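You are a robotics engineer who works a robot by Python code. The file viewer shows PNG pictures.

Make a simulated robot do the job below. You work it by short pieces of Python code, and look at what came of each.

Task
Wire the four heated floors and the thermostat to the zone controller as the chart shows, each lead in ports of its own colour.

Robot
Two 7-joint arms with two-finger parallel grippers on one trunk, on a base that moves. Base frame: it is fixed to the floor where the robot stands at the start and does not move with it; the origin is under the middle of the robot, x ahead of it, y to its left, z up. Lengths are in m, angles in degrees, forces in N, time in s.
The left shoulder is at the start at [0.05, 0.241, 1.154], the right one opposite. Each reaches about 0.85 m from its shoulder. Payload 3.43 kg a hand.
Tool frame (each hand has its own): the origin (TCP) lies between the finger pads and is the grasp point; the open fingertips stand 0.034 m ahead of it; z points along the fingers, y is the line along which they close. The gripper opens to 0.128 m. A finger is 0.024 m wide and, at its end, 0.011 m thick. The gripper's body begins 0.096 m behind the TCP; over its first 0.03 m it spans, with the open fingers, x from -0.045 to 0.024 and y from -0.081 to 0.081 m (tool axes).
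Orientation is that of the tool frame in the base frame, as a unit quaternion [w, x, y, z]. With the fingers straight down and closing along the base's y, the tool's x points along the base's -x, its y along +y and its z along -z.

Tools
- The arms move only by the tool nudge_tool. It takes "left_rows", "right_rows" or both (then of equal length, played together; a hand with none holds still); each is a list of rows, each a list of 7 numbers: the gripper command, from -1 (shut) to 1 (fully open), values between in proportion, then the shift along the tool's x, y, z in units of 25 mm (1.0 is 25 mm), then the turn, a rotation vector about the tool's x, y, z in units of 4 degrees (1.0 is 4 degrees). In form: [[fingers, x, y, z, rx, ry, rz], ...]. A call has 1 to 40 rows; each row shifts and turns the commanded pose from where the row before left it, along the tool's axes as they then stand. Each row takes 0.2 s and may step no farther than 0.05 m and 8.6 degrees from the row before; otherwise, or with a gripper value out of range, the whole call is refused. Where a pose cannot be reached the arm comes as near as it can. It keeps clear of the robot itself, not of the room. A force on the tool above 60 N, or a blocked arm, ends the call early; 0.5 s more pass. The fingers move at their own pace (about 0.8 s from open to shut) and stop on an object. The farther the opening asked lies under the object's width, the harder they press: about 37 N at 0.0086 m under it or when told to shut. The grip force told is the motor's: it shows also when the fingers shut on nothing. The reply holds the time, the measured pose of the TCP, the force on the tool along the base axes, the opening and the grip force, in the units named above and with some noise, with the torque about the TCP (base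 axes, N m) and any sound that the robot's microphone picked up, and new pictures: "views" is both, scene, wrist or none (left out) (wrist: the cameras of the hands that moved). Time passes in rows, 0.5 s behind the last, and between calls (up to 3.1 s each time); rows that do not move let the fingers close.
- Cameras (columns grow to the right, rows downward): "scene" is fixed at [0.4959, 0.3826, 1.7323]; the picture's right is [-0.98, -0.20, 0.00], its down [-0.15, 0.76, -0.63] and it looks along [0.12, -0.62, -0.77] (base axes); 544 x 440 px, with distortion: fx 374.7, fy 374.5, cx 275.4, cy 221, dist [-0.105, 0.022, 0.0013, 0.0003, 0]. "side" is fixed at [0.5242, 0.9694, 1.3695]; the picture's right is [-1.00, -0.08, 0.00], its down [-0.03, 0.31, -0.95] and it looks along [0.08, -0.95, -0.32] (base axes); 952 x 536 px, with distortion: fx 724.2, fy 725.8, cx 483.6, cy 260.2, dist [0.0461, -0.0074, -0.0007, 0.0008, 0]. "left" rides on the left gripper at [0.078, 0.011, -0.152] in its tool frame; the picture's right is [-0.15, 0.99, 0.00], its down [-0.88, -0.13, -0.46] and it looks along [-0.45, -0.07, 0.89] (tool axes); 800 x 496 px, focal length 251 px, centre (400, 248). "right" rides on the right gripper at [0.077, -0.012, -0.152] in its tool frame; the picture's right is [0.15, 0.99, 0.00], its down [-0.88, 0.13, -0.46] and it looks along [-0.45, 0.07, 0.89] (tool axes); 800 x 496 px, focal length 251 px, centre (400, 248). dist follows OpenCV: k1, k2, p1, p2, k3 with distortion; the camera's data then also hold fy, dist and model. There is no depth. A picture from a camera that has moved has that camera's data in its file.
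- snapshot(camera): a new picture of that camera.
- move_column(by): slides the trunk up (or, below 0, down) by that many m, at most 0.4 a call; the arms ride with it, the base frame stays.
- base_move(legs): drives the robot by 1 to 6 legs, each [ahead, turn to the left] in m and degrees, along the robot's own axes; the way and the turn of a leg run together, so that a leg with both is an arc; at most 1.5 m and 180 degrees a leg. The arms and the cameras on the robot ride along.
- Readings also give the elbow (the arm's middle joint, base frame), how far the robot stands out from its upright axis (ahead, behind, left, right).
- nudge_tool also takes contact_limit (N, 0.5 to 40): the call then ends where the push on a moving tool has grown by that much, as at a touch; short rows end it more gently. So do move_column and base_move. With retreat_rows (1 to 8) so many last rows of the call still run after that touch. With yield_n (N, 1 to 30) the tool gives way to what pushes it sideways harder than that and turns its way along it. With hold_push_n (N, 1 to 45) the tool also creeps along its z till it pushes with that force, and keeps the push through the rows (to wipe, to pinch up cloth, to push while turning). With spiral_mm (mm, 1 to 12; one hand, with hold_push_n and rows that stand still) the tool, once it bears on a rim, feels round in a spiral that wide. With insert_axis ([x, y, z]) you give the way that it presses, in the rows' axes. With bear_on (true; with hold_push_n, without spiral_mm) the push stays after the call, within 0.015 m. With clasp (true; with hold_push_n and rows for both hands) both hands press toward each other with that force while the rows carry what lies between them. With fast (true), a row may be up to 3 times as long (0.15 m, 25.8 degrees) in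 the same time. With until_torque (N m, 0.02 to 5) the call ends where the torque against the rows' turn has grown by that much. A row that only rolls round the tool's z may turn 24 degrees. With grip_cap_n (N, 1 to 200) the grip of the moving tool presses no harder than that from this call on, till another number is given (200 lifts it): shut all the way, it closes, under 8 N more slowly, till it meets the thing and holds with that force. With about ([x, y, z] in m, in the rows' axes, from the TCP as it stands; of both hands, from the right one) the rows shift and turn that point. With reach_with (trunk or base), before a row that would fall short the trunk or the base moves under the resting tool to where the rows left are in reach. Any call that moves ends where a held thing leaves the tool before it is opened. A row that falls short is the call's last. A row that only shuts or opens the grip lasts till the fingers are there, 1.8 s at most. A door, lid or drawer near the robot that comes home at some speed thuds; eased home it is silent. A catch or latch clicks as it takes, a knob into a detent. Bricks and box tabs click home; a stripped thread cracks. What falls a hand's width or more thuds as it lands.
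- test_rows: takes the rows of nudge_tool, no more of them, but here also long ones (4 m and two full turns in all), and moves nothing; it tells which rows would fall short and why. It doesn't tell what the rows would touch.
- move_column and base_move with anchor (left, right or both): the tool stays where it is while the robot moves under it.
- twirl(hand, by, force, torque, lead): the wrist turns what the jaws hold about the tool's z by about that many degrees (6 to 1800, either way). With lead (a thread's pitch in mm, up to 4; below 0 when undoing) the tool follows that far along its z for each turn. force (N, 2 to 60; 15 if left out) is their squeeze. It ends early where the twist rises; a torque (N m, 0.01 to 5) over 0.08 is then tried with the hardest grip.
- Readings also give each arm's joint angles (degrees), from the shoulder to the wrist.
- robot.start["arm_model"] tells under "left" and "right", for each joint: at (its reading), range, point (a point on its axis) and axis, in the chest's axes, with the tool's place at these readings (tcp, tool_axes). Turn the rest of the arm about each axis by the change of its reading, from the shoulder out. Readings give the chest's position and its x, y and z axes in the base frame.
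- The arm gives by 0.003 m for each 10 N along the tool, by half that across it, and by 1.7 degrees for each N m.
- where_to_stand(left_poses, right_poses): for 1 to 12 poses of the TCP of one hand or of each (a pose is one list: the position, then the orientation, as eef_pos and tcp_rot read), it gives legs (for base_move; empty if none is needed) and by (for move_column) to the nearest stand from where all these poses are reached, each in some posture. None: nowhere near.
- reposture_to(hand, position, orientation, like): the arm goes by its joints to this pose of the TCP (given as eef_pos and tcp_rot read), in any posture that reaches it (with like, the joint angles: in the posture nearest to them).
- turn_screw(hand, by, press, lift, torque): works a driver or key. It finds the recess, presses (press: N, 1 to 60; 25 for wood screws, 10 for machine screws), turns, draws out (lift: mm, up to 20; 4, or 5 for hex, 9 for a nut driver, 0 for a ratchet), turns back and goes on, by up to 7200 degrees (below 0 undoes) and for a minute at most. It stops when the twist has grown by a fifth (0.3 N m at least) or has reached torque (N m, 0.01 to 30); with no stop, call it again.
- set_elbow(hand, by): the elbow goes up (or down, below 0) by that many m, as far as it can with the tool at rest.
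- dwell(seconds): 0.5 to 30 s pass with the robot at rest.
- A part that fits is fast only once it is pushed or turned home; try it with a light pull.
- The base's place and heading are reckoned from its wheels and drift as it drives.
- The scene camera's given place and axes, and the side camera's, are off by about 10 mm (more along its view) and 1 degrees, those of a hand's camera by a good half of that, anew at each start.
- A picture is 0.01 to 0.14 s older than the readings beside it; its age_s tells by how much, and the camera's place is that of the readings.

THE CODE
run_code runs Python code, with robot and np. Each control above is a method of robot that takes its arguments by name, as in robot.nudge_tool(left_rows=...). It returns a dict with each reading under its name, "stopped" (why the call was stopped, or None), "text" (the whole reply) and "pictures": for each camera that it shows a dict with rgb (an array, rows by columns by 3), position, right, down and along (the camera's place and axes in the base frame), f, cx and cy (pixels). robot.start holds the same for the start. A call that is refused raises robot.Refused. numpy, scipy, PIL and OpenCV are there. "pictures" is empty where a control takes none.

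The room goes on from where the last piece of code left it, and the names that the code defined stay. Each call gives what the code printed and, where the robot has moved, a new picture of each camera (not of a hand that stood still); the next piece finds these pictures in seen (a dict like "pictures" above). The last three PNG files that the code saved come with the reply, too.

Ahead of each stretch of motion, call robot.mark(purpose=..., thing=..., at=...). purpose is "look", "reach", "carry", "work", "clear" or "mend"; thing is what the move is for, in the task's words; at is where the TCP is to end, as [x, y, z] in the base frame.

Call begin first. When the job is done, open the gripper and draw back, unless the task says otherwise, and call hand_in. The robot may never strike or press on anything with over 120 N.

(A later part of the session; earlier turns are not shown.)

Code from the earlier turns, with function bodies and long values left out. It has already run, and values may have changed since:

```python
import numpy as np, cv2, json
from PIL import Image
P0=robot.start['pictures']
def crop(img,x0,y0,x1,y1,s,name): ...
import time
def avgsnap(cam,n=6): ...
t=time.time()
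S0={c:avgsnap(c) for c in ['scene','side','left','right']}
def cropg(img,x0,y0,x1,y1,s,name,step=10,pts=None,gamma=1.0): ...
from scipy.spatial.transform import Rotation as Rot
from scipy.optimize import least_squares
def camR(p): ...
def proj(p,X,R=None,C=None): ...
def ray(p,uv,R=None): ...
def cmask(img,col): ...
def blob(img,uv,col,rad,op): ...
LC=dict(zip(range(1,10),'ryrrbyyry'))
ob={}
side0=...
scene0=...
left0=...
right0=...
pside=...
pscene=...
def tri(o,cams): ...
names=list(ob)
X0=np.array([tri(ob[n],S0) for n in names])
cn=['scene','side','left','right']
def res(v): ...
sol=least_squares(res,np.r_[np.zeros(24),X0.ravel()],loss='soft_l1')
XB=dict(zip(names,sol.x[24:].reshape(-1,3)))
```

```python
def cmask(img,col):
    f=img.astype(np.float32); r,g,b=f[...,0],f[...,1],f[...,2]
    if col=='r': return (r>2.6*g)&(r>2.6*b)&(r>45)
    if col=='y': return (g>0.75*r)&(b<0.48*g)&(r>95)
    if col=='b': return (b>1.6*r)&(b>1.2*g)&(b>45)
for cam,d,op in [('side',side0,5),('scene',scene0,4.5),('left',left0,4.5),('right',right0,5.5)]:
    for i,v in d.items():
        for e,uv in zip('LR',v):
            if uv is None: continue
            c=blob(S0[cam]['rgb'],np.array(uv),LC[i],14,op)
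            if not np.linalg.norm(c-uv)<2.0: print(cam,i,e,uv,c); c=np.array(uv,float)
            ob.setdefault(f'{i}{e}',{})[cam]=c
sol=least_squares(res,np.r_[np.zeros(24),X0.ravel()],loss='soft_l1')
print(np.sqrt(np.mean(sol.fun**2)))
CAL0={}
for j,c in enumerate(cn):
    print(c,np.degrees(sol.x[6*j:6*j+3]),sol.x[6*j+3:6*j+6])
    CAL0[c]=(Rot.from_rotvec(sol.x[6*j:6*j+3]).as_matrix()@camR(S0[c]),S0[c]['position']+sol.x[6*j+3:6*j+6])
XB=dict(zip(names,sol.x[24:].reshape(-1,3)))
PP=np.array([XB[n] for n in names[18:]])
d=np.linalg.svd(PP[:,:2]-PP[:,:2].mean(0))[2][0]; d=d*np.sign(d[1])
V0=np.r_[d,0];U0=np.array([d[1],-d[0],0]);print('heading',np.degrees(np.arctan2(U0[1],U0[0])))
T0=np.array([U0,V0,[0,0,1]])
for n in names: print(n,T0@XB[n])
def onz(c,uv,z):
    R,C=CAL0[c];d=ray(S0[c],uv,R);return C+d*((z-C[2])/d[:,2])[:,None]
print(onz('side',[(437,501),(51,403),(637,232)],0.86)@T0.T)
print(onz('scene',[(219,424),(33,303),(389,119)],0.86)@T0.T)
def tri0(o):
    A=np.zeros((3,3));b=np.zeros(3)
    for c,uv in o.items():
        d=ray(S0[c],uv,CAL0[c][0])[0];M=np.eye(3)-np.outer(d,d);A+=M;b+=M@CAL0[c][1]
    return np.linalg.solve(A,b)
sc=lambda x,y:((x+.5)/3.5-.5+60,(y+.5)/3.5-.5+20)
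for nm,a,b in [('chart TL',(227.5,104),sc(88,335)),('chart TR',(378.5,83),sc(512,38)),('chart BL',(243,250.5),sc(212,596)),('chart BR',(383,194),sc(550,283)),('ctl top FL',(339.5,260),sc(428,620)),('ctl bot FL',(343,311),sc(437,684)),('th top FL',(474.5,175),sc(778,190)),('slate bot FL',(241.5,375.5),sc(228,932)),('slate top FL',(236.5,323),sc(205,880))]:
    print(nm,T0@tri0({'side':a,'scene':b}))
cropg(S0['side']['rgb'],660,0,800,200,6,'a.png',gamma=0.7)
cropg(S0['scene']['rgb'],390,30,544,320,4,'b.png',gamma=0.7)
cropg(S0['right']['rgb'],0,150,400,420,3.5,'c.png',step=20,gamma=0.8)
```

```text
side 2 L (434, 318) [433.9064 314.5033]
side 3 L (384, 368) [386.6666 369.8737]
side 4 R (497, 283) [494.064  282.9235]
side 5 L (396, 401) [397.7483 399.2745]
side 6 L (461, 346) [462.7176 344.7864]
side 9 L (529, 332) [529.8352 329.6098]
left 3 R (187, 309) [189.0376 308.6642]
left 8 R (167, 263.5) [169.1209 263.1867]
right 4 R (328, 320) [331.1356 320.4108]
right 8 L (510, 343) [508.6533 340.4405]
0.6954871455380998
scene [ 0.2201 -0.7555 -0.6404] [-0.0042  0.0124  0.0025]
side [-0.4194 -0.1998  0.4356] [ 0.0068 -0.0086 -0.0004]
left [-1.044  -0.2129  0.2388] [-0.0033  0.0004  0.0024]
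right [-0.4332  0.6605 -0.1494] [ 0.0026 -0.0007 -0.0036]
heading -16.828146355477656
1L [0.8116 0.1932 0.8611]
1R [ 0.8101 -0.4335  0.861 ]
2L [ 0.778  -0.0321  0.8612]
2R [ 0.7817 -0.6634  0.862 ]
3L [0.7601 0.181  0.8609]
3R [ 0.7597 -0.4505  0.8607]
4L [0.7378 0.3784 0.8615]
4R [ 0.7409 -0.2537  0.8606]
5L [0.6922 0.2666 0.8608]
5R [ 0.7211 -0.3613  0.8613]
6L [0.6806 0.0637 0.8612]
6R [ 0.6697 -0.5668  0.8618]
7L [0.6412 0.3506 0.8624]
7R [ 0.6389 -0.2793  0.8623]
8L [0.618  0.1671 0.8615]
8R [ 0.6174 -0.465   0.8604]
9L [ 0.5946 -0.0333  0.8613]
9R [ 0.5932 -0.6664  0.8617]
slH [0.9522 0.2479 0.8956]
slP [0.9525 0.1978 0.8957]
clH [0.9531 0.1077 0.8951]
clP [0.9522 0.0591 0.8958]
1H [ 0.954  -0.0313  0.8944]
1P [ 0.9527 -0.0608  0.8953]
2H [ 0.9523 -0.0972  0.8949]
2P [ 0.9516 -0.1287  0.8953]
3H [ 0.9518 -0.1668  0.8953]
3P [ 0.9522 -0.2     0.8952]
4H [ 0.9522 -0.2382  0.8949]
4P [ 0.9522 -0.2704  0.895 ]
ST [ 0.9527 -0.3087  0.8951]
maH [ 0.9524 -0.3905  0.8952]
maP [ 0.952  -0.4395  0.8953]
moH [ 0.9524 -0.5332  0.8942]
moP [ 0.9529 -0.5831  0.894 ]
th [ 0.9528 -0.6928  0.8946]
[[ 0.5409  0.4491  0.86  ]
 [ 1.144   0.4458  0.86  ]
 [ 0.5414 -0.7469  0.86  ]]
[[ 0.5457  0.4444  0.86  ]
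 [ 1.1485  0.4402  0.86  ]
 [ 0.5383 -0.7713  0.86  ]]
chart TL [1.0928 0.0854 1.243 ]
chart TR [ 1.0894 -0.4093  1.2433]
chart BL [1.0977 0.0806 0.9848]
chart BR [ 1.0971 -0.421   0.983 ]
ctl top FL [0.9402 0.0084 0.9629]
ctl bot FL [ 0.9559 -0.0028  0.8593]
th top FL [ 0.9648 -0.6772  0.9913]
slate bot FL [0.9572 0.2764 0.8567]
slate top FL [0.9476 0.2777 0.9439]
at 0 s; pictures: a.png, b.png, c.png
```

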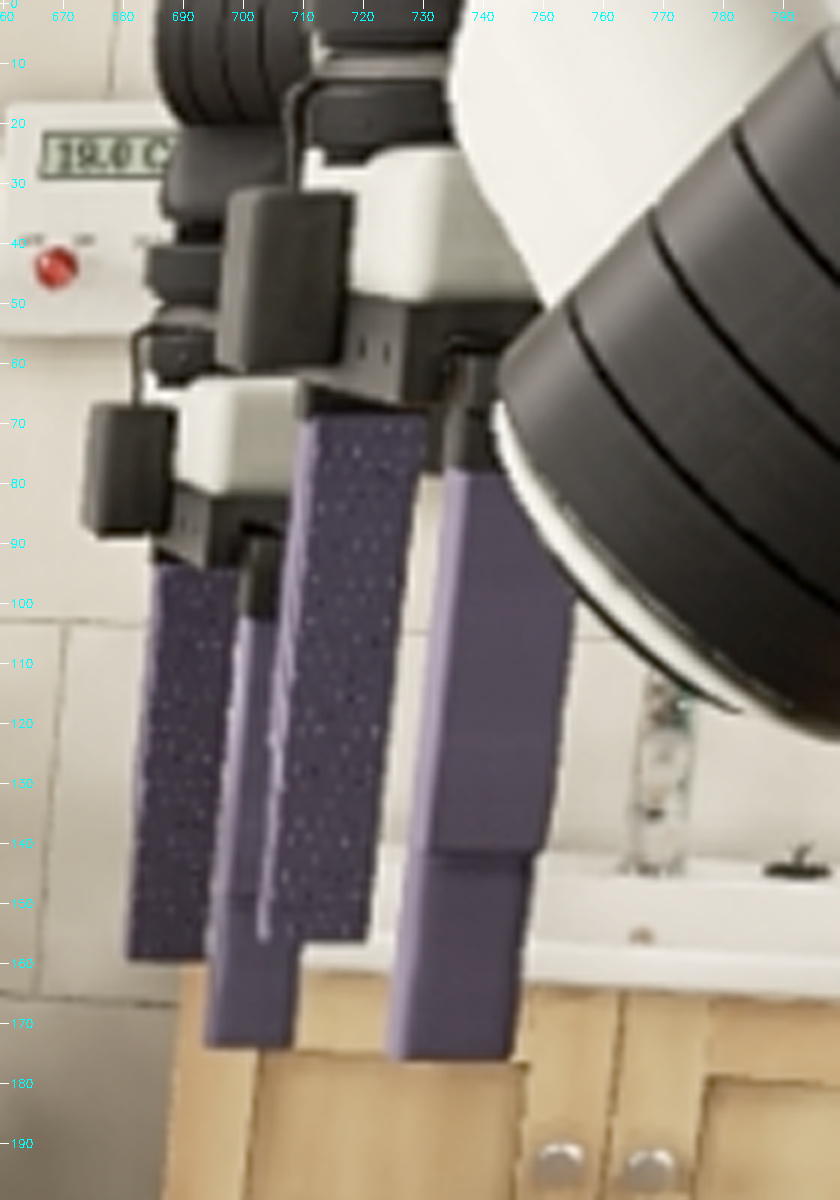

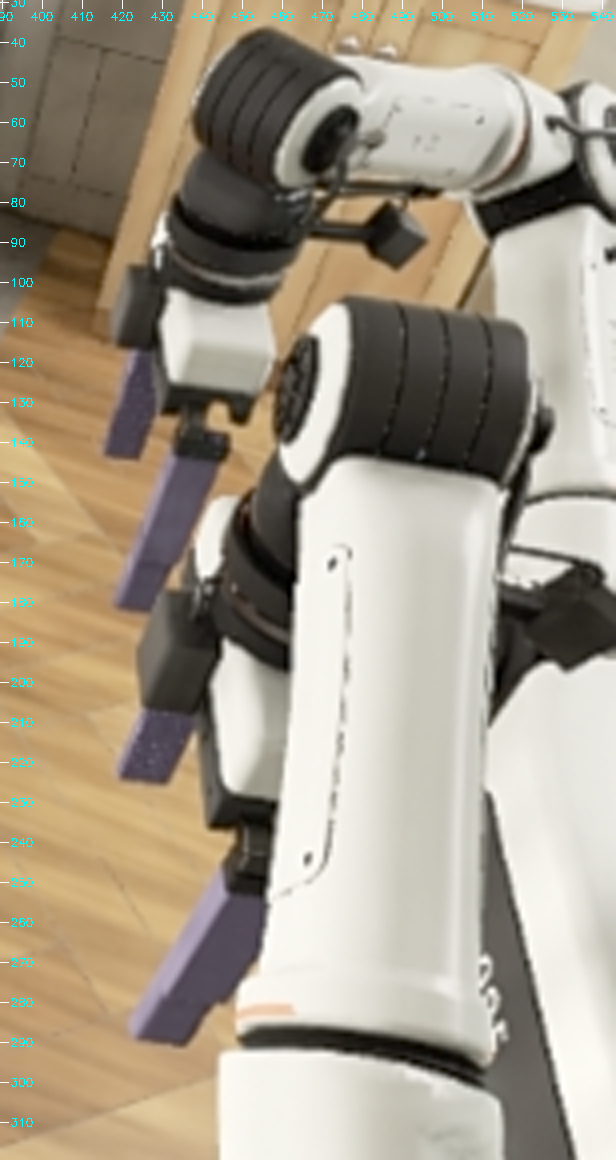

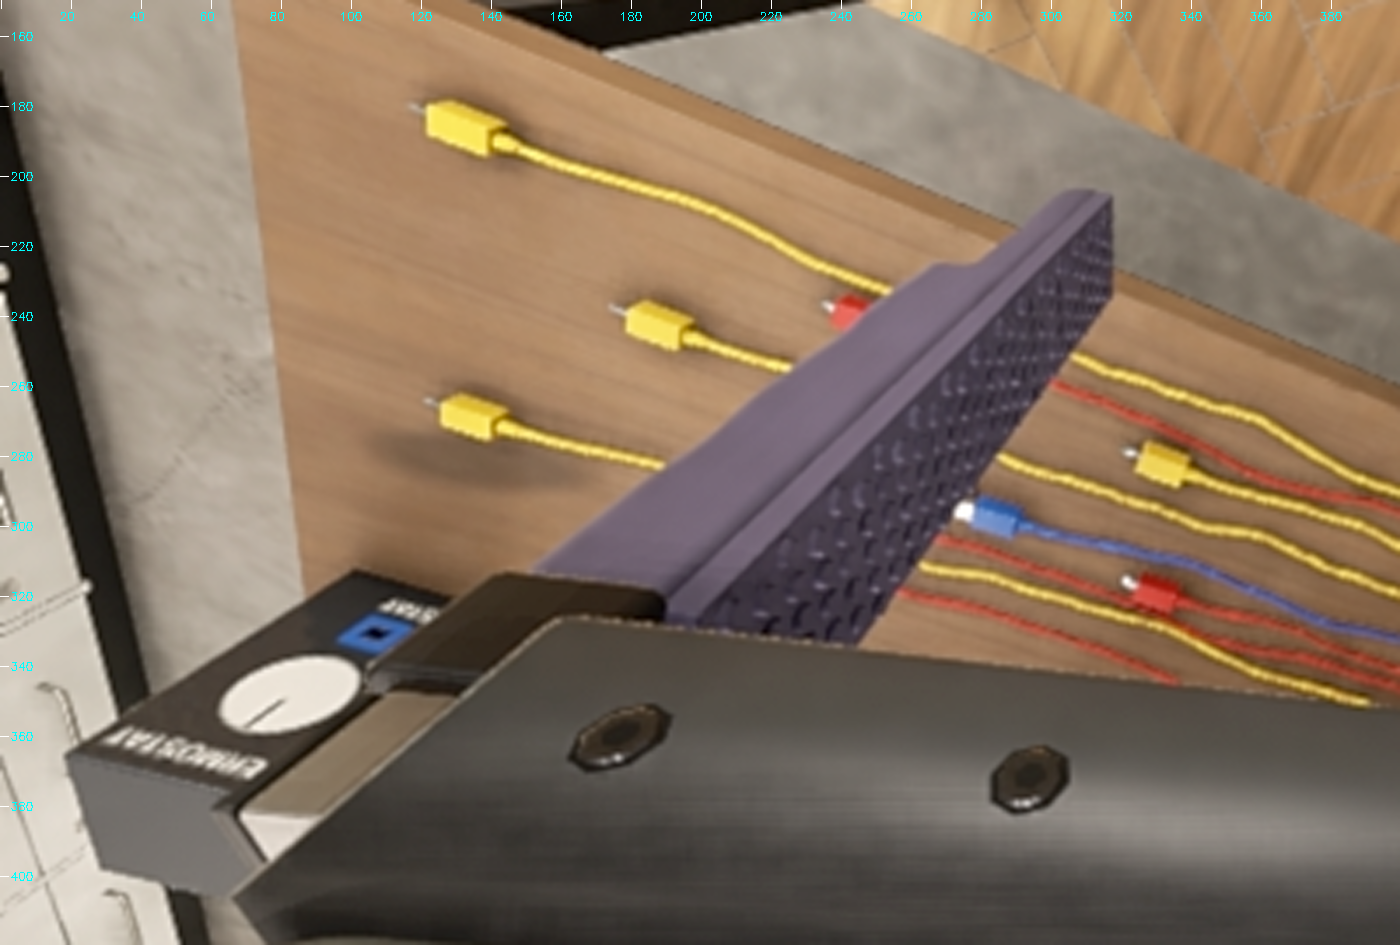

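```python
AM=robot.start['arm_model']
def rodr(a,t):
    K=np.array([[0,-a[2],a[1]],[a[2],0,-a[0]],[-a[1],a[0],0]]);return np.eye(3)+np.sin(t)*K+(1-np.cos(t))*K@K
ARM={}
for h in AM:
    m=AM[h];ax=np.array(m['axis']);ax/=np.linalg.norm(ax,axis=1,keepdims=True)
    u,s,vt=np.linalg.svd(np.array(m['tool_axes']).T)
    ARM[h]=dict(at=np.radians(m['at']),rg=np.radians(m['range']),pt=np.array(m['point']),ax=ax,tcp=np.array(m['tcp']),R=u@vt)
def fk(h,q):
    m=ARM[h];R=np.eye(3);t=np.zeros(3);P=[];A=[]
    for i in range(7):
        P.append(R@m['pt'][i]+t);A.append(R@m['ax'][i])
        Ri=rodr(m['ax'][i],q[i]-m['at'][i]);t=t+R@(m['pt'][i]-Ri@m['pt'][i]);R=R@Ri
    return R@m['tcp']+t,R@m['R'],np.array(P),np.array(A)
def ik(h,p,R,q0,it=60,center=0.15):
    m=ARM[h];q=q0.copy();lo,hi=m['rg'].T;mid=(lo+hi)/2;hw=(hi-lo)/2
    for k in range(it):
        x,Rq,P,A=fk(h,q);e=np.r_[p-x,0.3*Rot.from_matrix(R@Rq.T).as_rotvec()]
        J=np.r_[np.cross(A,x-P).T,0.3*A.T]
        Ji=J.T@np.linalg.inv(J@J.T+1e-4*np.eye(6))
        z=(q-mid)/hw;g=-center*z**5*(k<it-6)
        dq=Ji@e+(np.eye(7)-np.linalg.pinv(J)@J)@g*3
        n=np.abs(dq).max(); dq*=min(1,0.25/(n+1e-9))
        q=np.clip(q+dq,lo,hi)
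    x,Rq,P,A=fk(h,q)
    err=np.linalg.norm(p-x)+0.3*np.linalg.norm(Rot.from_matrix(R@Rq.T).as_rotvec())
    return q,err,np.degrees(np.minimum(q-lo,hi-q))
def toolR(psi,th):
    psi,th=np.radians(psi),np.radians(th);p=np.array([np.cos(psi),np.sin(psi),0]);ez=np.array([0,0,1.])
    z=np.sin(th)*p-np.cos(th)*ez;x=-np.cos(th)*p-np.sin(th)*ez
    return np.array([x,np.cross(z,x),z]).T
for h in ARM:
    P=ARM[h]['pt'];print(np.linalg.norm(P[3]-P[1]),np.linalg.norm(P[5]-P[3]))
TB={n:T0@XB[n] for n in names}
lp=['slH','slP','clH','clP','3H','3P','4H','4P','ST'];rp=['2H','2P','1H','1P','moH','moP','maH','maP','th']
def evalstand(u0,v0,zc,th,verbose=False):
    worst=[]
    for h,ports,e,sg in [('left',lp,'L',1),('right',rp,'R',-1)]:
        L=[(n,TB[n]-[0.02,0,0],0) for n in ports]+[(f'{i}{e}',TB[f'{i}{e}'],90*sg) for i in range(1,10)]
        qh,_,_=ik(h,np.array([0.5,0.25*sg,-0.15]),toolR(40*sg,th),ARM[h]['at'],it=100)
        for n,x,psi in L:
            R=toolR(psi,th);p=x-R[:,2]*0.028-[u0,v0,zc]
            q,err,mg=ik(h,p,R,qh,it=40)
            sc_=mg.min() if err<0.002 else -err*1000
            worst.append((round(sc_,1),h[0]+':'+n,int(mg.argmin())+1))
            if verbose: print(h,n,np.degrees(q).round(0),round(err,4),(fk(h,q)[2][3]).round(2))
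    worst.sort();return worst[:6]
t=time.time()
for th in (20,35):
  for u0 in (0.28,0.35):
    for zc in (1.154,1.225):
        print(th,u0,zc,evalstand(u0,-0.17,zc,th))
print(time.time()-t)
```

```text
0.3106255140840816 0.30066935327698435
0.31067888566814456 0.3007138340682051
20 0.28 1.154 [(np.float64(-614.4), 'r:1H', 1), (np.float64(-567.7), 'r:1P', 1), (np.float64(-512.1), 'r:2H', 1), (np.float64(-463.5), 'r:2P', 1), (np.float64(-296.6), 'r:4R', 1), (np.float64(-225.2), 'l:ST', 2)]
20 0.28 1.225 [(np.float64(-648.6), 'r:1H', 1), (np.float64(-603.3), 'r:1P', 1), (np.float64(-550.0), 'r:2H', 1), (np.float64(-503.5), 'r:2P', 1), (np.float64(-352.4), 'r:4R', 1), (np.float64(-320.0), 'r:th', 1)]
20 0.35 1.154 [(np.float64(-557.4), 'r:1H', 1), (np.float64(-507.5), 'r:1P', 1), (np.float64(-447.1), 'r:2H', 1), (np.float64(-394.1), 'r:2P', 1), (np.float64(-255.8), 'r:4R', 1), (np.float64(-197.3), 'r:7R', 1)]
20 0.35 1.225 [(np.float64(-595.9), 'r:1H', 1), (np.float64(-547.6), 'r:1P', 1), (np.float64(-490.0), 'r:2H', 1), (np.float64(-439.6), 'r:2P', 1), (np.float64(-316.7), 'r:4R', 1), (np.float64(-268.2), 'r:7R', 1)]
35 0.28 1.154 [(np.float64(-612.4), 'r:1H', 1), (np.float64(-560.2), 'r:1P', 1), (np.float64(-497.7), 'r:2H', 1), (np.float64(-443.1), 'r:2P', 1), (np.float64(-405.2), 'r:4R', 1), (np.float64(-314.8), 'r:7R', 1)]
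35 0.28 1.225 [(np.float64(-659.7), 'r:1H', 1), (np.float64(-609.3), 'r:1P', 1), (np.float64(-549.7), 'r:2H', 1), (np.float64(-497.9), 'r:2P', 1), (np.float64(-458.0), 'r:4R', 1), (np.float64(-376.9), 'r:7R', 1)]
35 0.35 1.154 [(np.float64(-573.7), 'r:1H', 1), (np.float64(-518.4), 'r:1P', 1), (np.float64(-451.5), 'r:2H', 1), (np.float64(-392.9), 'r:2P', 1), (np.float64(-366.4), 'r:4R', 1), (np.float64(-307.4), 'r:7R', 1)]
35 0.35 1.225 [(np.float64(-626.2), 'r:1H', 1), (np.float64(-572.8), 'r:1P', 1), (np.float64(-509.1), 'r:2H', 1), (np.float64(-453.7), 'r:2P', 1), (np.float64(-423.8), 'r:4R', 1), (np.float64(-373.8), 'r:7R', 1)]
10.936178207397461
at 0 s; pictures: none, as the robot has not moved
```

```python
def ik(h,p,R,q0,w=0.002,it=40):
    m=ARM[h];lo,hi=m['rg'].T;mid=(lo+hi)/2;hw=(hi-lo)/2
    def f(q):
        x,Rq,P,A=fk(h,q);z=(q-mid)/hw
        return np.r_[x-p,0.3*Rot.from_matrix(Rq@R.T).as_rotvec(),w*z**3]
    def J(q):
        x,Rq,P,A=fk(h,q);z=(q-mid)/hw
        return np.r_[np.cross(A,x-P).T,0.3*A.T,np.diag(w*3*z**2/hw)]
    s=least_squares(f,np.clip(q0,lo+1e-4,hi-1e-4),J,bounds=(lo,hi),max_nfev=it)
    q=s.x;return q,np.linalg.norm(s.fun[:6]),np.degrees(np.minimum(q-lo,hi-q))
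rng=np.random.default_rng(0)
for h,sg in(('left',1),('right',-1)):
  for psi in (0,90*sg):
    R=toolR(psi,30);p=np.array([0.58,0.25*sg,-0.23]) if psi==0 else np.array([0.38,0.31*sg,-0.26])
    sols=[]
    for k in range(25):
        lo,hi=ARM[h]['rg'].T
        q,e,mg=ik(h,p,R,lo+(hi-lo)*rng.random(7),it=100)
        if e<0.002 and not any(np.abs(q-s).max()<0.15 for s in sols): sols.append(q);print(h,psi,np.degrees(q).round(0),mg.min().round(0),fk(h,q)[2][3].round(2))
    q,e,mg=ik(h,p,R,ARM[h]['at'],it=100);print('from start',np.degrees(q).round(0),e)
```

```text
left 0 [ 80.  51. -82. 103.  60. -73.  54.] 41.0 [ 0.26  0.47 -0.03]
left 0 [ -58.  140.   41.  103. -102.   43. -113.] 7.0 [0.27 0.43 0.12]
left 0 [  91.   51.  -96.  103. -116.   67. -123.] 41.0 [0.26 0.47 0.  ]
left 0 [ 71.  50. -69. 103.  56. -79.  51.] 36.0 [ 0.26  0.47 -0.06]
left 0 [-59. 140.  42. 103.  78. -44.  67.] 7.0 [0.27 0.43 0.11]
from start [  91.   51.  -96.  103. -116.   67. -123.] 3.071083352139601e-06
left 90 [ 103.   47. -116.  120.   80. -100.  162.] 10.0 [0.27 0.46 0.04]
left 90 [ 107.   45. -121.  120.  -98.   97.  -17.] 18.0 [0.27 0.45 0.06]
left 90 [-60. 143.  42. 120.  89. -83. 164.] 4.0 [0.28 0.42 0.12]
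left 90 [-59. 143.  42. 120. -91.  83. -16.] 4.0 [0.28 0.42 0.12]
from start [ 107.   45. -121.  120.  -98.   97.  -17.] 1.035810022546439e-05
right 0 [  91.   51.  -96.  103. -116.   67. -123.] 41.0 [ 0.26 -0.47  0.  ]
right 0 [ 76.  51. -76. 103.  58. -76.  53.] 39.0 [ 0.26 -0.47 -0.05]
right 0 [ 55.  43. -47. 103.  47. -89.  42.] 26.0 [ 0.25 -0.44 -0.12]
right 0 [ 41. -22.  21. 103. 155. 104. 155.] 1.0 [ 0.25 -0.13 -0.21]
right 0 [-59. 140.  42. 103.  78. -44.  67.] 7.0 [ 0.27 -0.43  0.11]
right 0 [ -58.  140.   41.  103. -102.   43. -113.] 7.0 [ 0.27 -0.43  0.12]
from start [ -58.  140.   41.  103. -102.   43. -113.] 2.737471737610455e-05
right -90 [ 107.   45. -121.  120.  -98.   97.  -17.] 18.0 [ 0.27 -0.45  0.06]
right -90 [-59. 143.  42. 120. -91.  83. -16.] 4.0 [ 0.28 -0.42  0.12]
from start [-59. 143.  41. 120. -91.  83. -16.] 3.7057965072615844e-05
at 0 s; pictures: none, as the robot has not moved
```

```python
QI=np.radians([91,51,-96,103,-116,67,-123]);QP=np.radians([107,45,-121,120,-98,97,-17])
def evalstand(u0,v0,zc,th,verbose=False):
    worst=[]
    for h,ports,e,sg in [('left',lp,'L',1),('right',rp,'R',-1)]:
        L=[(n,TB[n]-[0.02,0,0],0) for n in ports]+[(f'{i}{e}',TB[f'{i}{e}'],90*sg) for i in range(1,10)]
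        for n,x,psi in L:
            R=toolR(psi,th);p=x-R[:,2]*0.028-[u0,v0,zc]
            q,err,mg=ik(h,p,R,QI if psi==0 else QP)
            sc_=mg.min() if err<0.002 else -err*1000
            worst.append((int(sc_),h[0]+':'+n,int(mg.argmin())+1))
            if verbose: print(h,n,np.degrees(q).round(0),round(err,4),(fk(h,q)[2][3]).round(2))
    worst.sort();return worst[:7]
t=time.time()
for th in (15,25,35):
  for u0 in (0.28,0.35):
    for zc in (1.08,1.154,1.225):
        print(th,u0,zc,evalstand(u0,-0.17,zc,th))
print(time.time()-t)
```

```text
15 0.28 1.08 [(-48, 'r:th', 7), (-43, 'r:1H', 2), (-42, 'l:ST', 2), (-27, 'r:1P', 2), (-23, 'l:4P', 2), (-10, 'r:2H', 2), (-8, 'l:4H', 2)]
15 0.28 1.154 [(-44, 'r:th', 7), (-41, 'r:1H', 2), (-40, 'l:ST', 2), (-25, 'r:1P', 2), (-20, 'l:4P', 2), (-7, 'r:2H', 2), (-5, 'l:4H', 2)]
15 0.28 1.225 [(-45, 'r:th', 7), (-44, 'l:ST', 2), (-44, 'r:1H', 2), (-28, 'r:1P', 2), (-23, 'l:4P', 2), (-11, 'r:2H', 2), (-8, 'l:4H', 2)]
15 0.35 1.08 [(-22, 'r:th', 7), (-6, 'r:1H', 2), (-5, 'l:ST', 2), (-4, 'r:8R', 4), (-3, 'l:8L', 4), (6, 'r:1P', 2), (7, 'l:9L', 4)]
15 0.35 1.154 [(-19, 'r:th', 7), (-4, 'r:8R', 4), (-3, 'l:8L', 4), (-3, 'r:1H', 2), (-2, 'l:ST', 2), (7, 'l:9L', 4), (7, 'r:1P', 2)]
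15 0.35 1.225 [(-19, 'r:th', 7), (-6, 'r:1H', 2), (-5, 'l:ST', 2), (3, 'l:8L', 4), (3, 'r:8R', 4), (6, 'r:1P', 2), (8, 'l:4P', 2)]
25 0.28 1.08 [(-28, 'r:th', 7), (-18, 'l:ST', 2), (-18, 'r:1H', 2), (0, 'r:1P', 2), (2, 'l:4P', 2), (8, 'l:7L', 6), (8, 'l:slH', 7)]
25 0.28 1.154 [(-25, 'r:th', 7), (-17, 'r:1H', 2), (-16, 'l:ST', 2), (0, 'r:1P', 2), (3, 'l:4P', 2), (9, 'l:slH', 7), (10, 'r:moP', 7)]
25 0.28 1.225 [(-26, 'r:th', 7), (-22, 'r:1H', 2), (-21, 'l:ST', 2), (-4, 'r:1P', 2), (0, 'l:4P', 2), (9, 'r:2H', 2), (10, 'l:4H', 2)]
25 0.35 1.08 [(-8, 'r:th', 7), (-5, 'l:8L', 4), (0, 'r:8R', 4), (3, 'r:9R', 4), (5, 'l:ST', 2), (5, 'r:1H', 2), (6, 'l:5L', 6)]
25 0.35 1.154 [(-6, 'r:th', 7), (0, 'l:8L', 4), (0, 'r:8R', 4), (4, 'r:9R', 4), (5, 'l:ST', 2), (5, 'r:1H', 2), (10, 'r:6R', 4)]
25 0.35 1.225 [(-6, 'r:th', 7), (4, 'l:ST', 2), (4, 'r:1H', 2), (5, 'l:8L', 4), (6, 'r:8R', 4), (9, 'r:9R', 4), (11, 'r:1P', 2)]
35 0.28 1.08 [(-12, 'r:th', 7), (0, 'r:1H', 2), (0, 'r:9R', 6), (1, 'l:ST', 2), (5, 'l:7L', 6), (8, 'r:1P', 2), (10, 'l:5L', 6)]
35 0.28 1.154 [(-10, 'r:th', 7), (0, 'l:ST', 2), (0, 'r:1H', 2), (8, 'r:1P', 2), (10, 'l:4P', 2), (10, 'r:9R', 6), (13, 'l:7L', 6)]
35 0.28 1.225 [(-11, 'r:th', 7), (-4, 'r:1H', 2), (-3, 'l:ST', 2), (6, 'r:1P', 2), (8, 'l:4P', 2), (14, 'r:2H', 2), (15, 'l:4H', 2)]
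35 0.35 1.08 [(-32, 'r:9R', 3), (0, 'l:8L', 4), (0, 'r:th', 7), (2, 'r:8R', 4), (4, 'l:5L', 6), (6, 'r:6R', 6), (7, 'l:7L', 6)]
35 0.35 1.154 [(1, 'r:9R', 4), (1, 'r:th', 7), (2, 'l:8L', 4), (4, 'r:8R', 4), (8, 'l:ST', 2), (8, 'r:1H', 2), (10, 'l:5L', 6)]
35 0.35 1.225 [(1, 'r:th', 7), (7, 'l:ST', 2), (7, 'r:1H', 2), (7, 'r:9R', 4), (8, 'l:8L', 4), (11, 'r:8R', 4), (13, 'r:1P', 2)]
15.21699070930481
at 0 s; pictures: none, as the robot has not moved
```

```python
def Rz(a):
    a=np.radians(a);return np.array([[np.cos(a),-np.sin(a),0],[np.sin(a),np.cos(a),0],[0,0,1]])
def marg(h,n,psi,th,st):
    u0,v0,hd,zc=st
    x=TB[n]-([0.02,0,0] if psi==0 else 0);R=toolR(psi,th);p=x-R[:,2]*0.028-[u0,v0,zc]
    q,err,mg=ik(h,Rz(-hd)@p,Rz(-hd)@R,QI if psi==0 else QP)
    return f"{int(mg.min())}j{mg.argmin()+1}" if err<0.002 else f"-{int(err*1000)}"
for st in [(0.33,-0.19,0,1.22),(0.35,-0.19,0,1.22),(0.33,-0.2,8,1.22),(0.31,-0.28,0,1.22),(0.31,-0.05,0,1.22)]:
    print(st)
    for th in (25,35,45):
        print(' ',th,'L',' '.join(f"{n}:{marg('left',n,0,th,st)}" for n in ['slH','clP','4H','4P','ST']),'|',' '.join(f"{i}:{marg('left',f'{i}L',90,th,st)}" for i in range(1,10)))
        print('     R',' '.join(f"{n}:{marg('right',n,0,th,st)}" for n in ['1H','1P','2H','moP','th']),'|',' '.join(f"{i}:{marg('right',f'{i}R',-90,th,st)}" for i in range(1,10)))
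```

```text
(0.33, -0.19, 0, 1.22)
  25 L slH:13j7 clP:46j7 4H:21j2 4P:15j2 ST:7j2 | 1:26j6 2:25j6 3:24j6 4:31j6 5:23j6 6:23j4 7:24j4 8:8j4 9:18j4
     R 1H:-9 1P:4j2 2H:12j2 moP:22j7 th:0j7 | 1:25j6 2:27j6 3:25j6 4:23j2 5:26j6 6:18j4 7:26j2 8:10j4 9:9j4
  35 L slH:22j7 clP:32j5 4H:23j2 4P:17j2 ST:10j2 | 1:22j6 2:20j6 3:20j6 4:26j6 5:17j6 6:21j3 7:22j4 8:10j4 9:23j6
     R 1H:1j2 1P:8j2 2H:15j2 moP:32j7 th:5j7 | 1:21j6 2:23j6 3:21j6 4:14j2 5:21j6 6:16j6 7:17j2 8:15j4 9:8j4
  45 L slH:34j5 clP:13j5 4H:23j2 4P:17j2 ST:11j2 | 1:18j6 2:13j6 3:17j6 4:21j6 5:12j6 6:16j3 7:14j6 8:12j3 9:17j6
     R 1H:2j2 1P:9j2 2H:15j2 moP:26j5 th:16j7 | 1:16j6 2:18j6 3:17j6 4:6j2 5:15j6 6:14j6 7:10j2 8:13j3 9:6j6
(0.35, -0.19, 0, 1.22)
  25 L slH:15j7 clP:45j4 4H:23j2 4P:17j2 ST:9j2 | 1:25j6 2:25j6 3:23j6 4:31j6 5:22j4 6:19j4 7:21j4 8:4j4 9:15j4
     R 1H:0j2 1P:7j2 2H:14j2 moP:24j7 th:1j7 | 1:25j6 2:26j6 3:24j6 4:23j2 5:26j6 6:14j4 7:25j2 8:6j4 9:6j4
  35 L slH:24j7 clP:30j5 4H:24j2 4P:18j2 ST:11j2 | 1:21j6 2:20j6 3:19j6 4:26j6 5:16j6 6:20j3 7:18j4 8:7j4 9:23j4
     R 1H:3j2 1P:9j2 2H:16j2 moP:34j7 th:7j7 | 1:21j6 2:21j6 3:21j6 4:14j2 5:22j6 6:15j6 7:17j2 8:12j4 9:5j4
  45 L slH:31j5 clP:11j5 4H:23j2 4P:18j2 ST:11j2 | 1:18j6 2:13j6 3:16j6 4:20j6 5:11j6 6:16j3 7:14j6 8:10j3 9:17j6
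     R 1H:4j2 1P:9j2 2H:16j2 moP:23j5 th:18j7 | 1:16j6 2:17j6 3:17j6 4:7j2 5:16j6 6:13j6 7:10j2 8:13j3 9:5j6
(0.33, -0.2, 8, 1.22)
  25 L slH:7j7 clP:40j7 4H:11j2 4P:4j2 ST:-12 | 1:28j6 2:25j6 3:26j6 4:33j6 5:25j6 6:26j6 7:28j6 8:14j4 9:23j4
     R 1H:8j2 1P:16j2 2H:23j2 moP:25j7 th:2j7 | 1:24j6 2:25j6 3:23j6 4:25j6 5:25j6 6:11j4 7:27j6 8:4j4 9:4j4
  35 L slH:17j7 clP:36j5 4H:14j2 4P:8j2 ST:0j2 | 1:24j6 2:18j6 3:22j6 4:29j6 5:20j6 6:22j3 7:22j6 8:17j4 9:21j2
     R 1H:11j2 1P:17j2 2H:24j2 moP:36j7 th:9j7 | 1:20j6 2:20j6 3:20j6 4:18j6 5:22j6 6:12j6 7:22j6 8:10j4 9:3j4
  45 L slH:31j7 clP:17j5 4H:15j2 4P:10j2 ST:2j2 | 1:20j6 2:11j6 3:19j6 4:24j6 5:16j6 6:18j6 7:16j6 8:13j3 9:13j2
     R 1H:11j2 1P:17j2 2H:23j2 moP:21j5 th:24j7 | 1:16j6 2:15j6 3:17j6 4:10j6 5:17j6 6:11j6 7:14j6 8:13j3 9:5j4
(0.31, -0.28, 0, 1.22)
  25 L slH:-18 clP:29j7 4H:35j2 4P:30j2 ST:23j2 | 1:29j6 2:25j6 3:27j6 4:39j6 5:29j6 6:21j6 7:41j4 8:15j4 9:11j4
     R 1H:-80 1P:-58 2H:-33 moP:35j7 th:15j7 | 1:24j6 2:26j6 3:25j6 4:6j2 5:24j6 6:23j6 7:12j2 8:21j4 9:7j4
  35 L slH:-6 clP:40j7 4H:36j5 4P:32j2 ST:25j2 | 1:26j6 2:21j6 3:22j6 4:35j5 5:24j6 6:18j6 7:31j5 8:13j6 9:17j4
     R 1H:-67 1P:-45 2H:-19 moP:37j5 th:25j7 | 1:18j6 2:22j6 3:20j6 4:-5 5:17j6 6:20j6 7:4j2 8:22j3 9:9j4
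  45 L slH:2j7 clP:21j5 4H:20j5 4P:22j5 ST:24j5 | 1:22j6 2:16j6 3:18j6 4:26j5 5:18j6 6:16j6 7:20j5 8:9j6 9:15j3
     R 1H:-60 1P:-37 2H:-10 moP:18j5 th:31j5 | 1:11j6 2:18j6 3:13j6 4:-38 5:8j6 6:16j3 7:-6 8:18j6 9:11j6
(0.31, -0.05, 0, 1.22)
  25 L slH:36j7 clP:45j3 4H:-37 4P:-59 ST:-86 | 1:26j6 2:12j2 3:25j6 4:24j6 5:22j6 6:26j6 7:17j4 8:18j4 9:14j2
     R 1H:25j2 1P:30j2 2H:36j2 moP:-21 th:-76 | 1:29j6 2:37j6 3:25j6 4:25j6 5:23j6 6:27j6 7:21j4 8:13j4 9:31j4
  35 L slH:37j5 clP:33j5 4H:-23 4P:-46 ST:-74 | 1:21j6 2:3j2 3:21j6 4:20j6 5:20j6 6:20j6 7:14j6 8:21j3 9:6j2
     R 1H:27j2 1P:32j2 2H:35j5 moP:-8 th:-62 | 1:23j6 2:33j6 3:21j6 4:21j6 5:20j6 6:20j6 7:21j3 8:13j6 9:27j4
  45 L slH:17j5 clP:16j5 4H:-14 4P:-38 ST:-67 | 1:16j6 2:-17 3:16j6 4:16j6 5:17j3 6:12j6 7:12j6 8:17j3 9:0j2
     R 1H:24j5 1P:22j5 2H:20j5 moP:0j7 th:-52 | 1:19j6 2:30j6 3:17j6 4:15j6 5:17j6 6:14j6 7:17j3 8:10j6 9:19j5
at 0 s; pictures: none, as the robot has not moved
```

```python
def drive_end(legs,x=0.0046,y=0,h=-0.1):
    for d,a in legs:
        c=d if abs(a)<1e-6 else d*np.sin(np.radians(a/2))/np.radians(a/2)
        x+=c*np.cos(np.radians(h+a/2));y+=c*np.sin(np.radians(h+a/2));h+=a
    return np.array([x,y,h])
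s=least_squares(lambda v:drive_end([[0.04,-59],[v[0],0],[v[1],43]])[:2]-[0.262,-0.277],[0.2,0.15])
legs=[[0.04,-59],[float(s.x[0]),0],[float(s.x[1]),43]];print(legs,drive_end(legs))
robot.mark(purpose='reach',thing='the leads on the table',at=[0.55,-0.38,1.28])
r=robot.move_column(by=0.062);print(r['text'])
r=robot.base_move(legs=legs);print(r['text'])
```

```text
[[0.04, -59], [0.18482085640263193, 0], [0.16699283621185948, 43]] [  0.262  -0.277 -16.1  ]
t: 1.3
left_eef_pos: [0.3045, -0.0191, 1.2837]
left_tcp_rot: [0.0, -0.001, 1.0, 0.0]
left_force: [-0.6, 0.4, 0.2]
left_ft_torque: [0.01, 0.03, -0.02]
left_gripper_width: 0.128
left_grip_force: 0.0
left_joint angles: [123.9, 6.0, -69.6, 85.7, -55.2, 112.6, -86.8]
left_elbow: [0.3033, 0.2549, 1.3939]
right_eef_pos: [0.2816, -0.3385, 1.2237]
right_tcp_rot: [-0.001, 0.001, 1.0, 0.001]
right_force: [1.0, -1.2, 0.7]
right_ft_torque: [-0.03, -0.02, -0.03]
right_gripper_width: 0.1279
right_grip_force: 0.1
right_joint angles: [2.5, 115.5, 35.0, 117.6, -48.2, 106.9, -138.2]
right_elbow: [0.0603, -0.5183, 1.3601]
trunk travel left (down, up): [-0.387, 0.014]
robot x, y, heading: [0.0046, -0.0002, -0.1]
stands out: [0.371, 0.28, 0.318, 0.589]
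chest position: [0.0002, 0.0004, 1.2164]
chest axes: [[1.0, 0.0, -0.0002], [0.0, 1.0, 0.0001], [0.0002, -0.0001, 1.0]]
t: 7.5
left_eef_pos: [0.5542, -0.3748, 1.2843]
left_tcp_rot: [0.001, 0.136, 0.991, -0.001]
left_force: [-0.3, 0.8, 0.5]
left_ft_torque: [0.03, -0.02, 0.02]
left_gripper_width: 0.128
left_grip_force: 0.0
left_joint angles: [123.9, 6.0, -69.5, 85.6, -55.1, 112.6, -86.7]
left_elbow: [0.6284, -0.1114, 1.3902]
right_eef_pos: [0.4445, -0.6754, 1.2243]
right_tcp_rot: [0.0, 0.137, 0.991, 0.001]
right_force: [0.3, -1.0, 0.2]
right_ft_torque: [0.0, -0.03, -0.02]
right_gripper_width: 0.1279
right_grip_force: 0.1
right_joint angles: [2.5, 115.5, 35.0, 117.7, -48.2, 106.9, -138.2]
right_elbow: [0.1855, -0.786, 1.3626]
trunk travel left (down, up): [-0.386, 0.015]
robot x, y, heading: [0.2687, -0.2752, -15.7]
stands out: [0.37, 0.28, 0.317, 0.589]
chest position: [0.2676, -0.2742, 1.2145]
chest axes: [[0.9626, -0.271, 0.0006], [0.271, 0.9626, 0.0001], [-0.0006, 0.0, 1.0]]
at 8 s; pictures: scene, right, left, side
```

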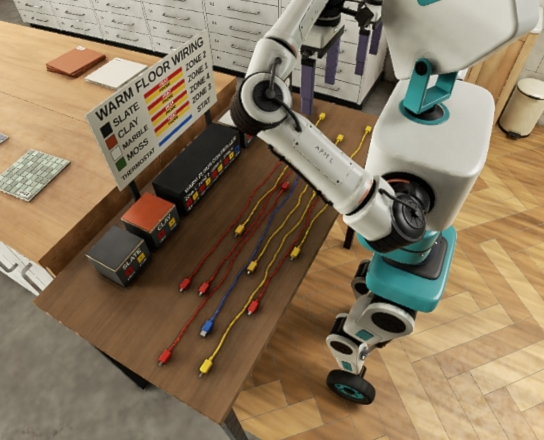

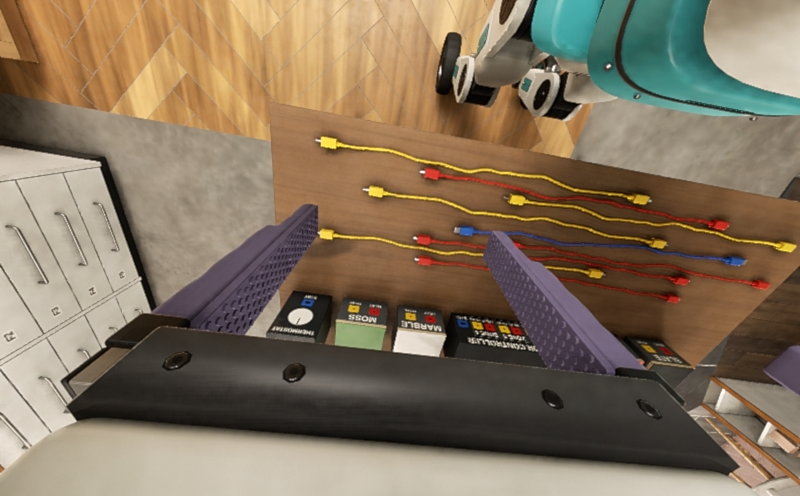

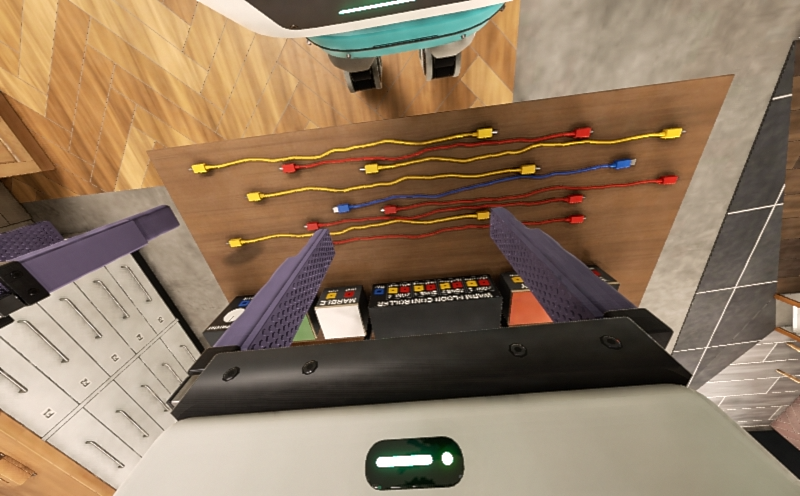

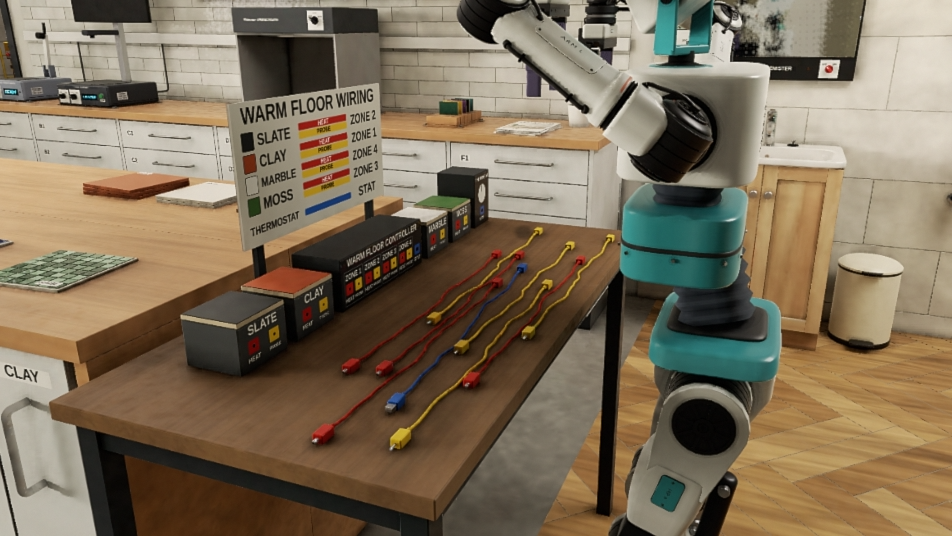

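```python
def avgsnap(cam,n=5):
    ims=[];ps=[]
    for i in range(n):
        p=robot.snapshot(camera=cam)['pictures'][cam]; ims.append(p['rgb'].astype(np.float32));ps.append(p)
    p=dict(p); p['rgb']=np.clip(np.mean(ims,0)+0.5,0,255).astype(np.uint8)
    p['sd']=np.std([q['position'] for q in ps],0),np.std([q['along'] for q in ps],0)
    for k in('position','right','down','along'): p[k]=np.mean([q[k] for q in ps],0)
    p['cam']=cam
    return p
S1={c:avgsnap(c,8) for c in ['left','right']}
for c in S1: print(S1[c]['sd'],S1[c]['position'],seen[c]['position'])
def q2R(q): return Rot.from_quat([q[1],q[2],q[3],q[0]]).as_matrix()
def R2q(R): 
    q=Rot.from_matrix(R).as_quat();return [float(q[3]),float(q[0]),float(q[1]),float(q[2])]
for c in S1:
    Rt=q2R(r[c+'_tcp_rot']);pt=np.array(r[c+'_eef_pos'])
    print(Rt.T@(S1[c]['position']-pt),(Rt.T@camR(S1[c])).T)
    Rt=q2R(robot.start[c+'_tcp_rot']);pt=np.array(robot.start[c+'_eef_pos'])
    print(Rt.T@(P0[c]['position']-pt),(Rt.T@camR(P0[c])).T)
cropg(S1['left']['rgb'],190,110,450,350,5.5,'a.png',gamma=0.8)
cropg(S1['left']['rgb'],440,110,700,350,5.5,'b.png',gamma=0.8)
cropg(S1['right']['rgb'],270,130,540,370,5.5,'c.png',gamma=0.8)
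```

```text
(array([0., 0., 0.]), array([0., 0., 0.])) [ 0.4838 -0.3421  1.4367] [ 0.4838 -0.3421  1.4367]
(array([0., 0., 0.]), array([0., 0., 0.])) [ 0.3678 -0.6646  1.3763] [ 0.3678 -0.6646  1.3763]
[ 0.0763  0.0123 -0.1526] [[-0.1473  0.9891  0.001 ]
 [-0.8815 -0.1308 -0.4538]
 [-0.4487 -0.0677  0.8911]]
[ 0.0779  0.0107 -0.151 ] [[-0.1474  0.9891 -0.0012]
 [-0.8802 -0.1317 -0.4559]
 [-0.4511 -0.0661  0.89  ]]
[ 0.0768 -0.0101 -0.152 ] [[ 0.1495  0.9888  0.0034]
 [-0.8814  0.1348 -0.4527]
 [-0.448   0.0647  0.8917]]
[ 0.0775 -0.0101 -0.1533] [[ 0.1493  0.9888  0.0007]
 [-0.8809  0.1333 -0.4542]
 [-0.4492  0.0672  0.8909]]
at 8 s; pictures: a.png, b.png, c.png
```

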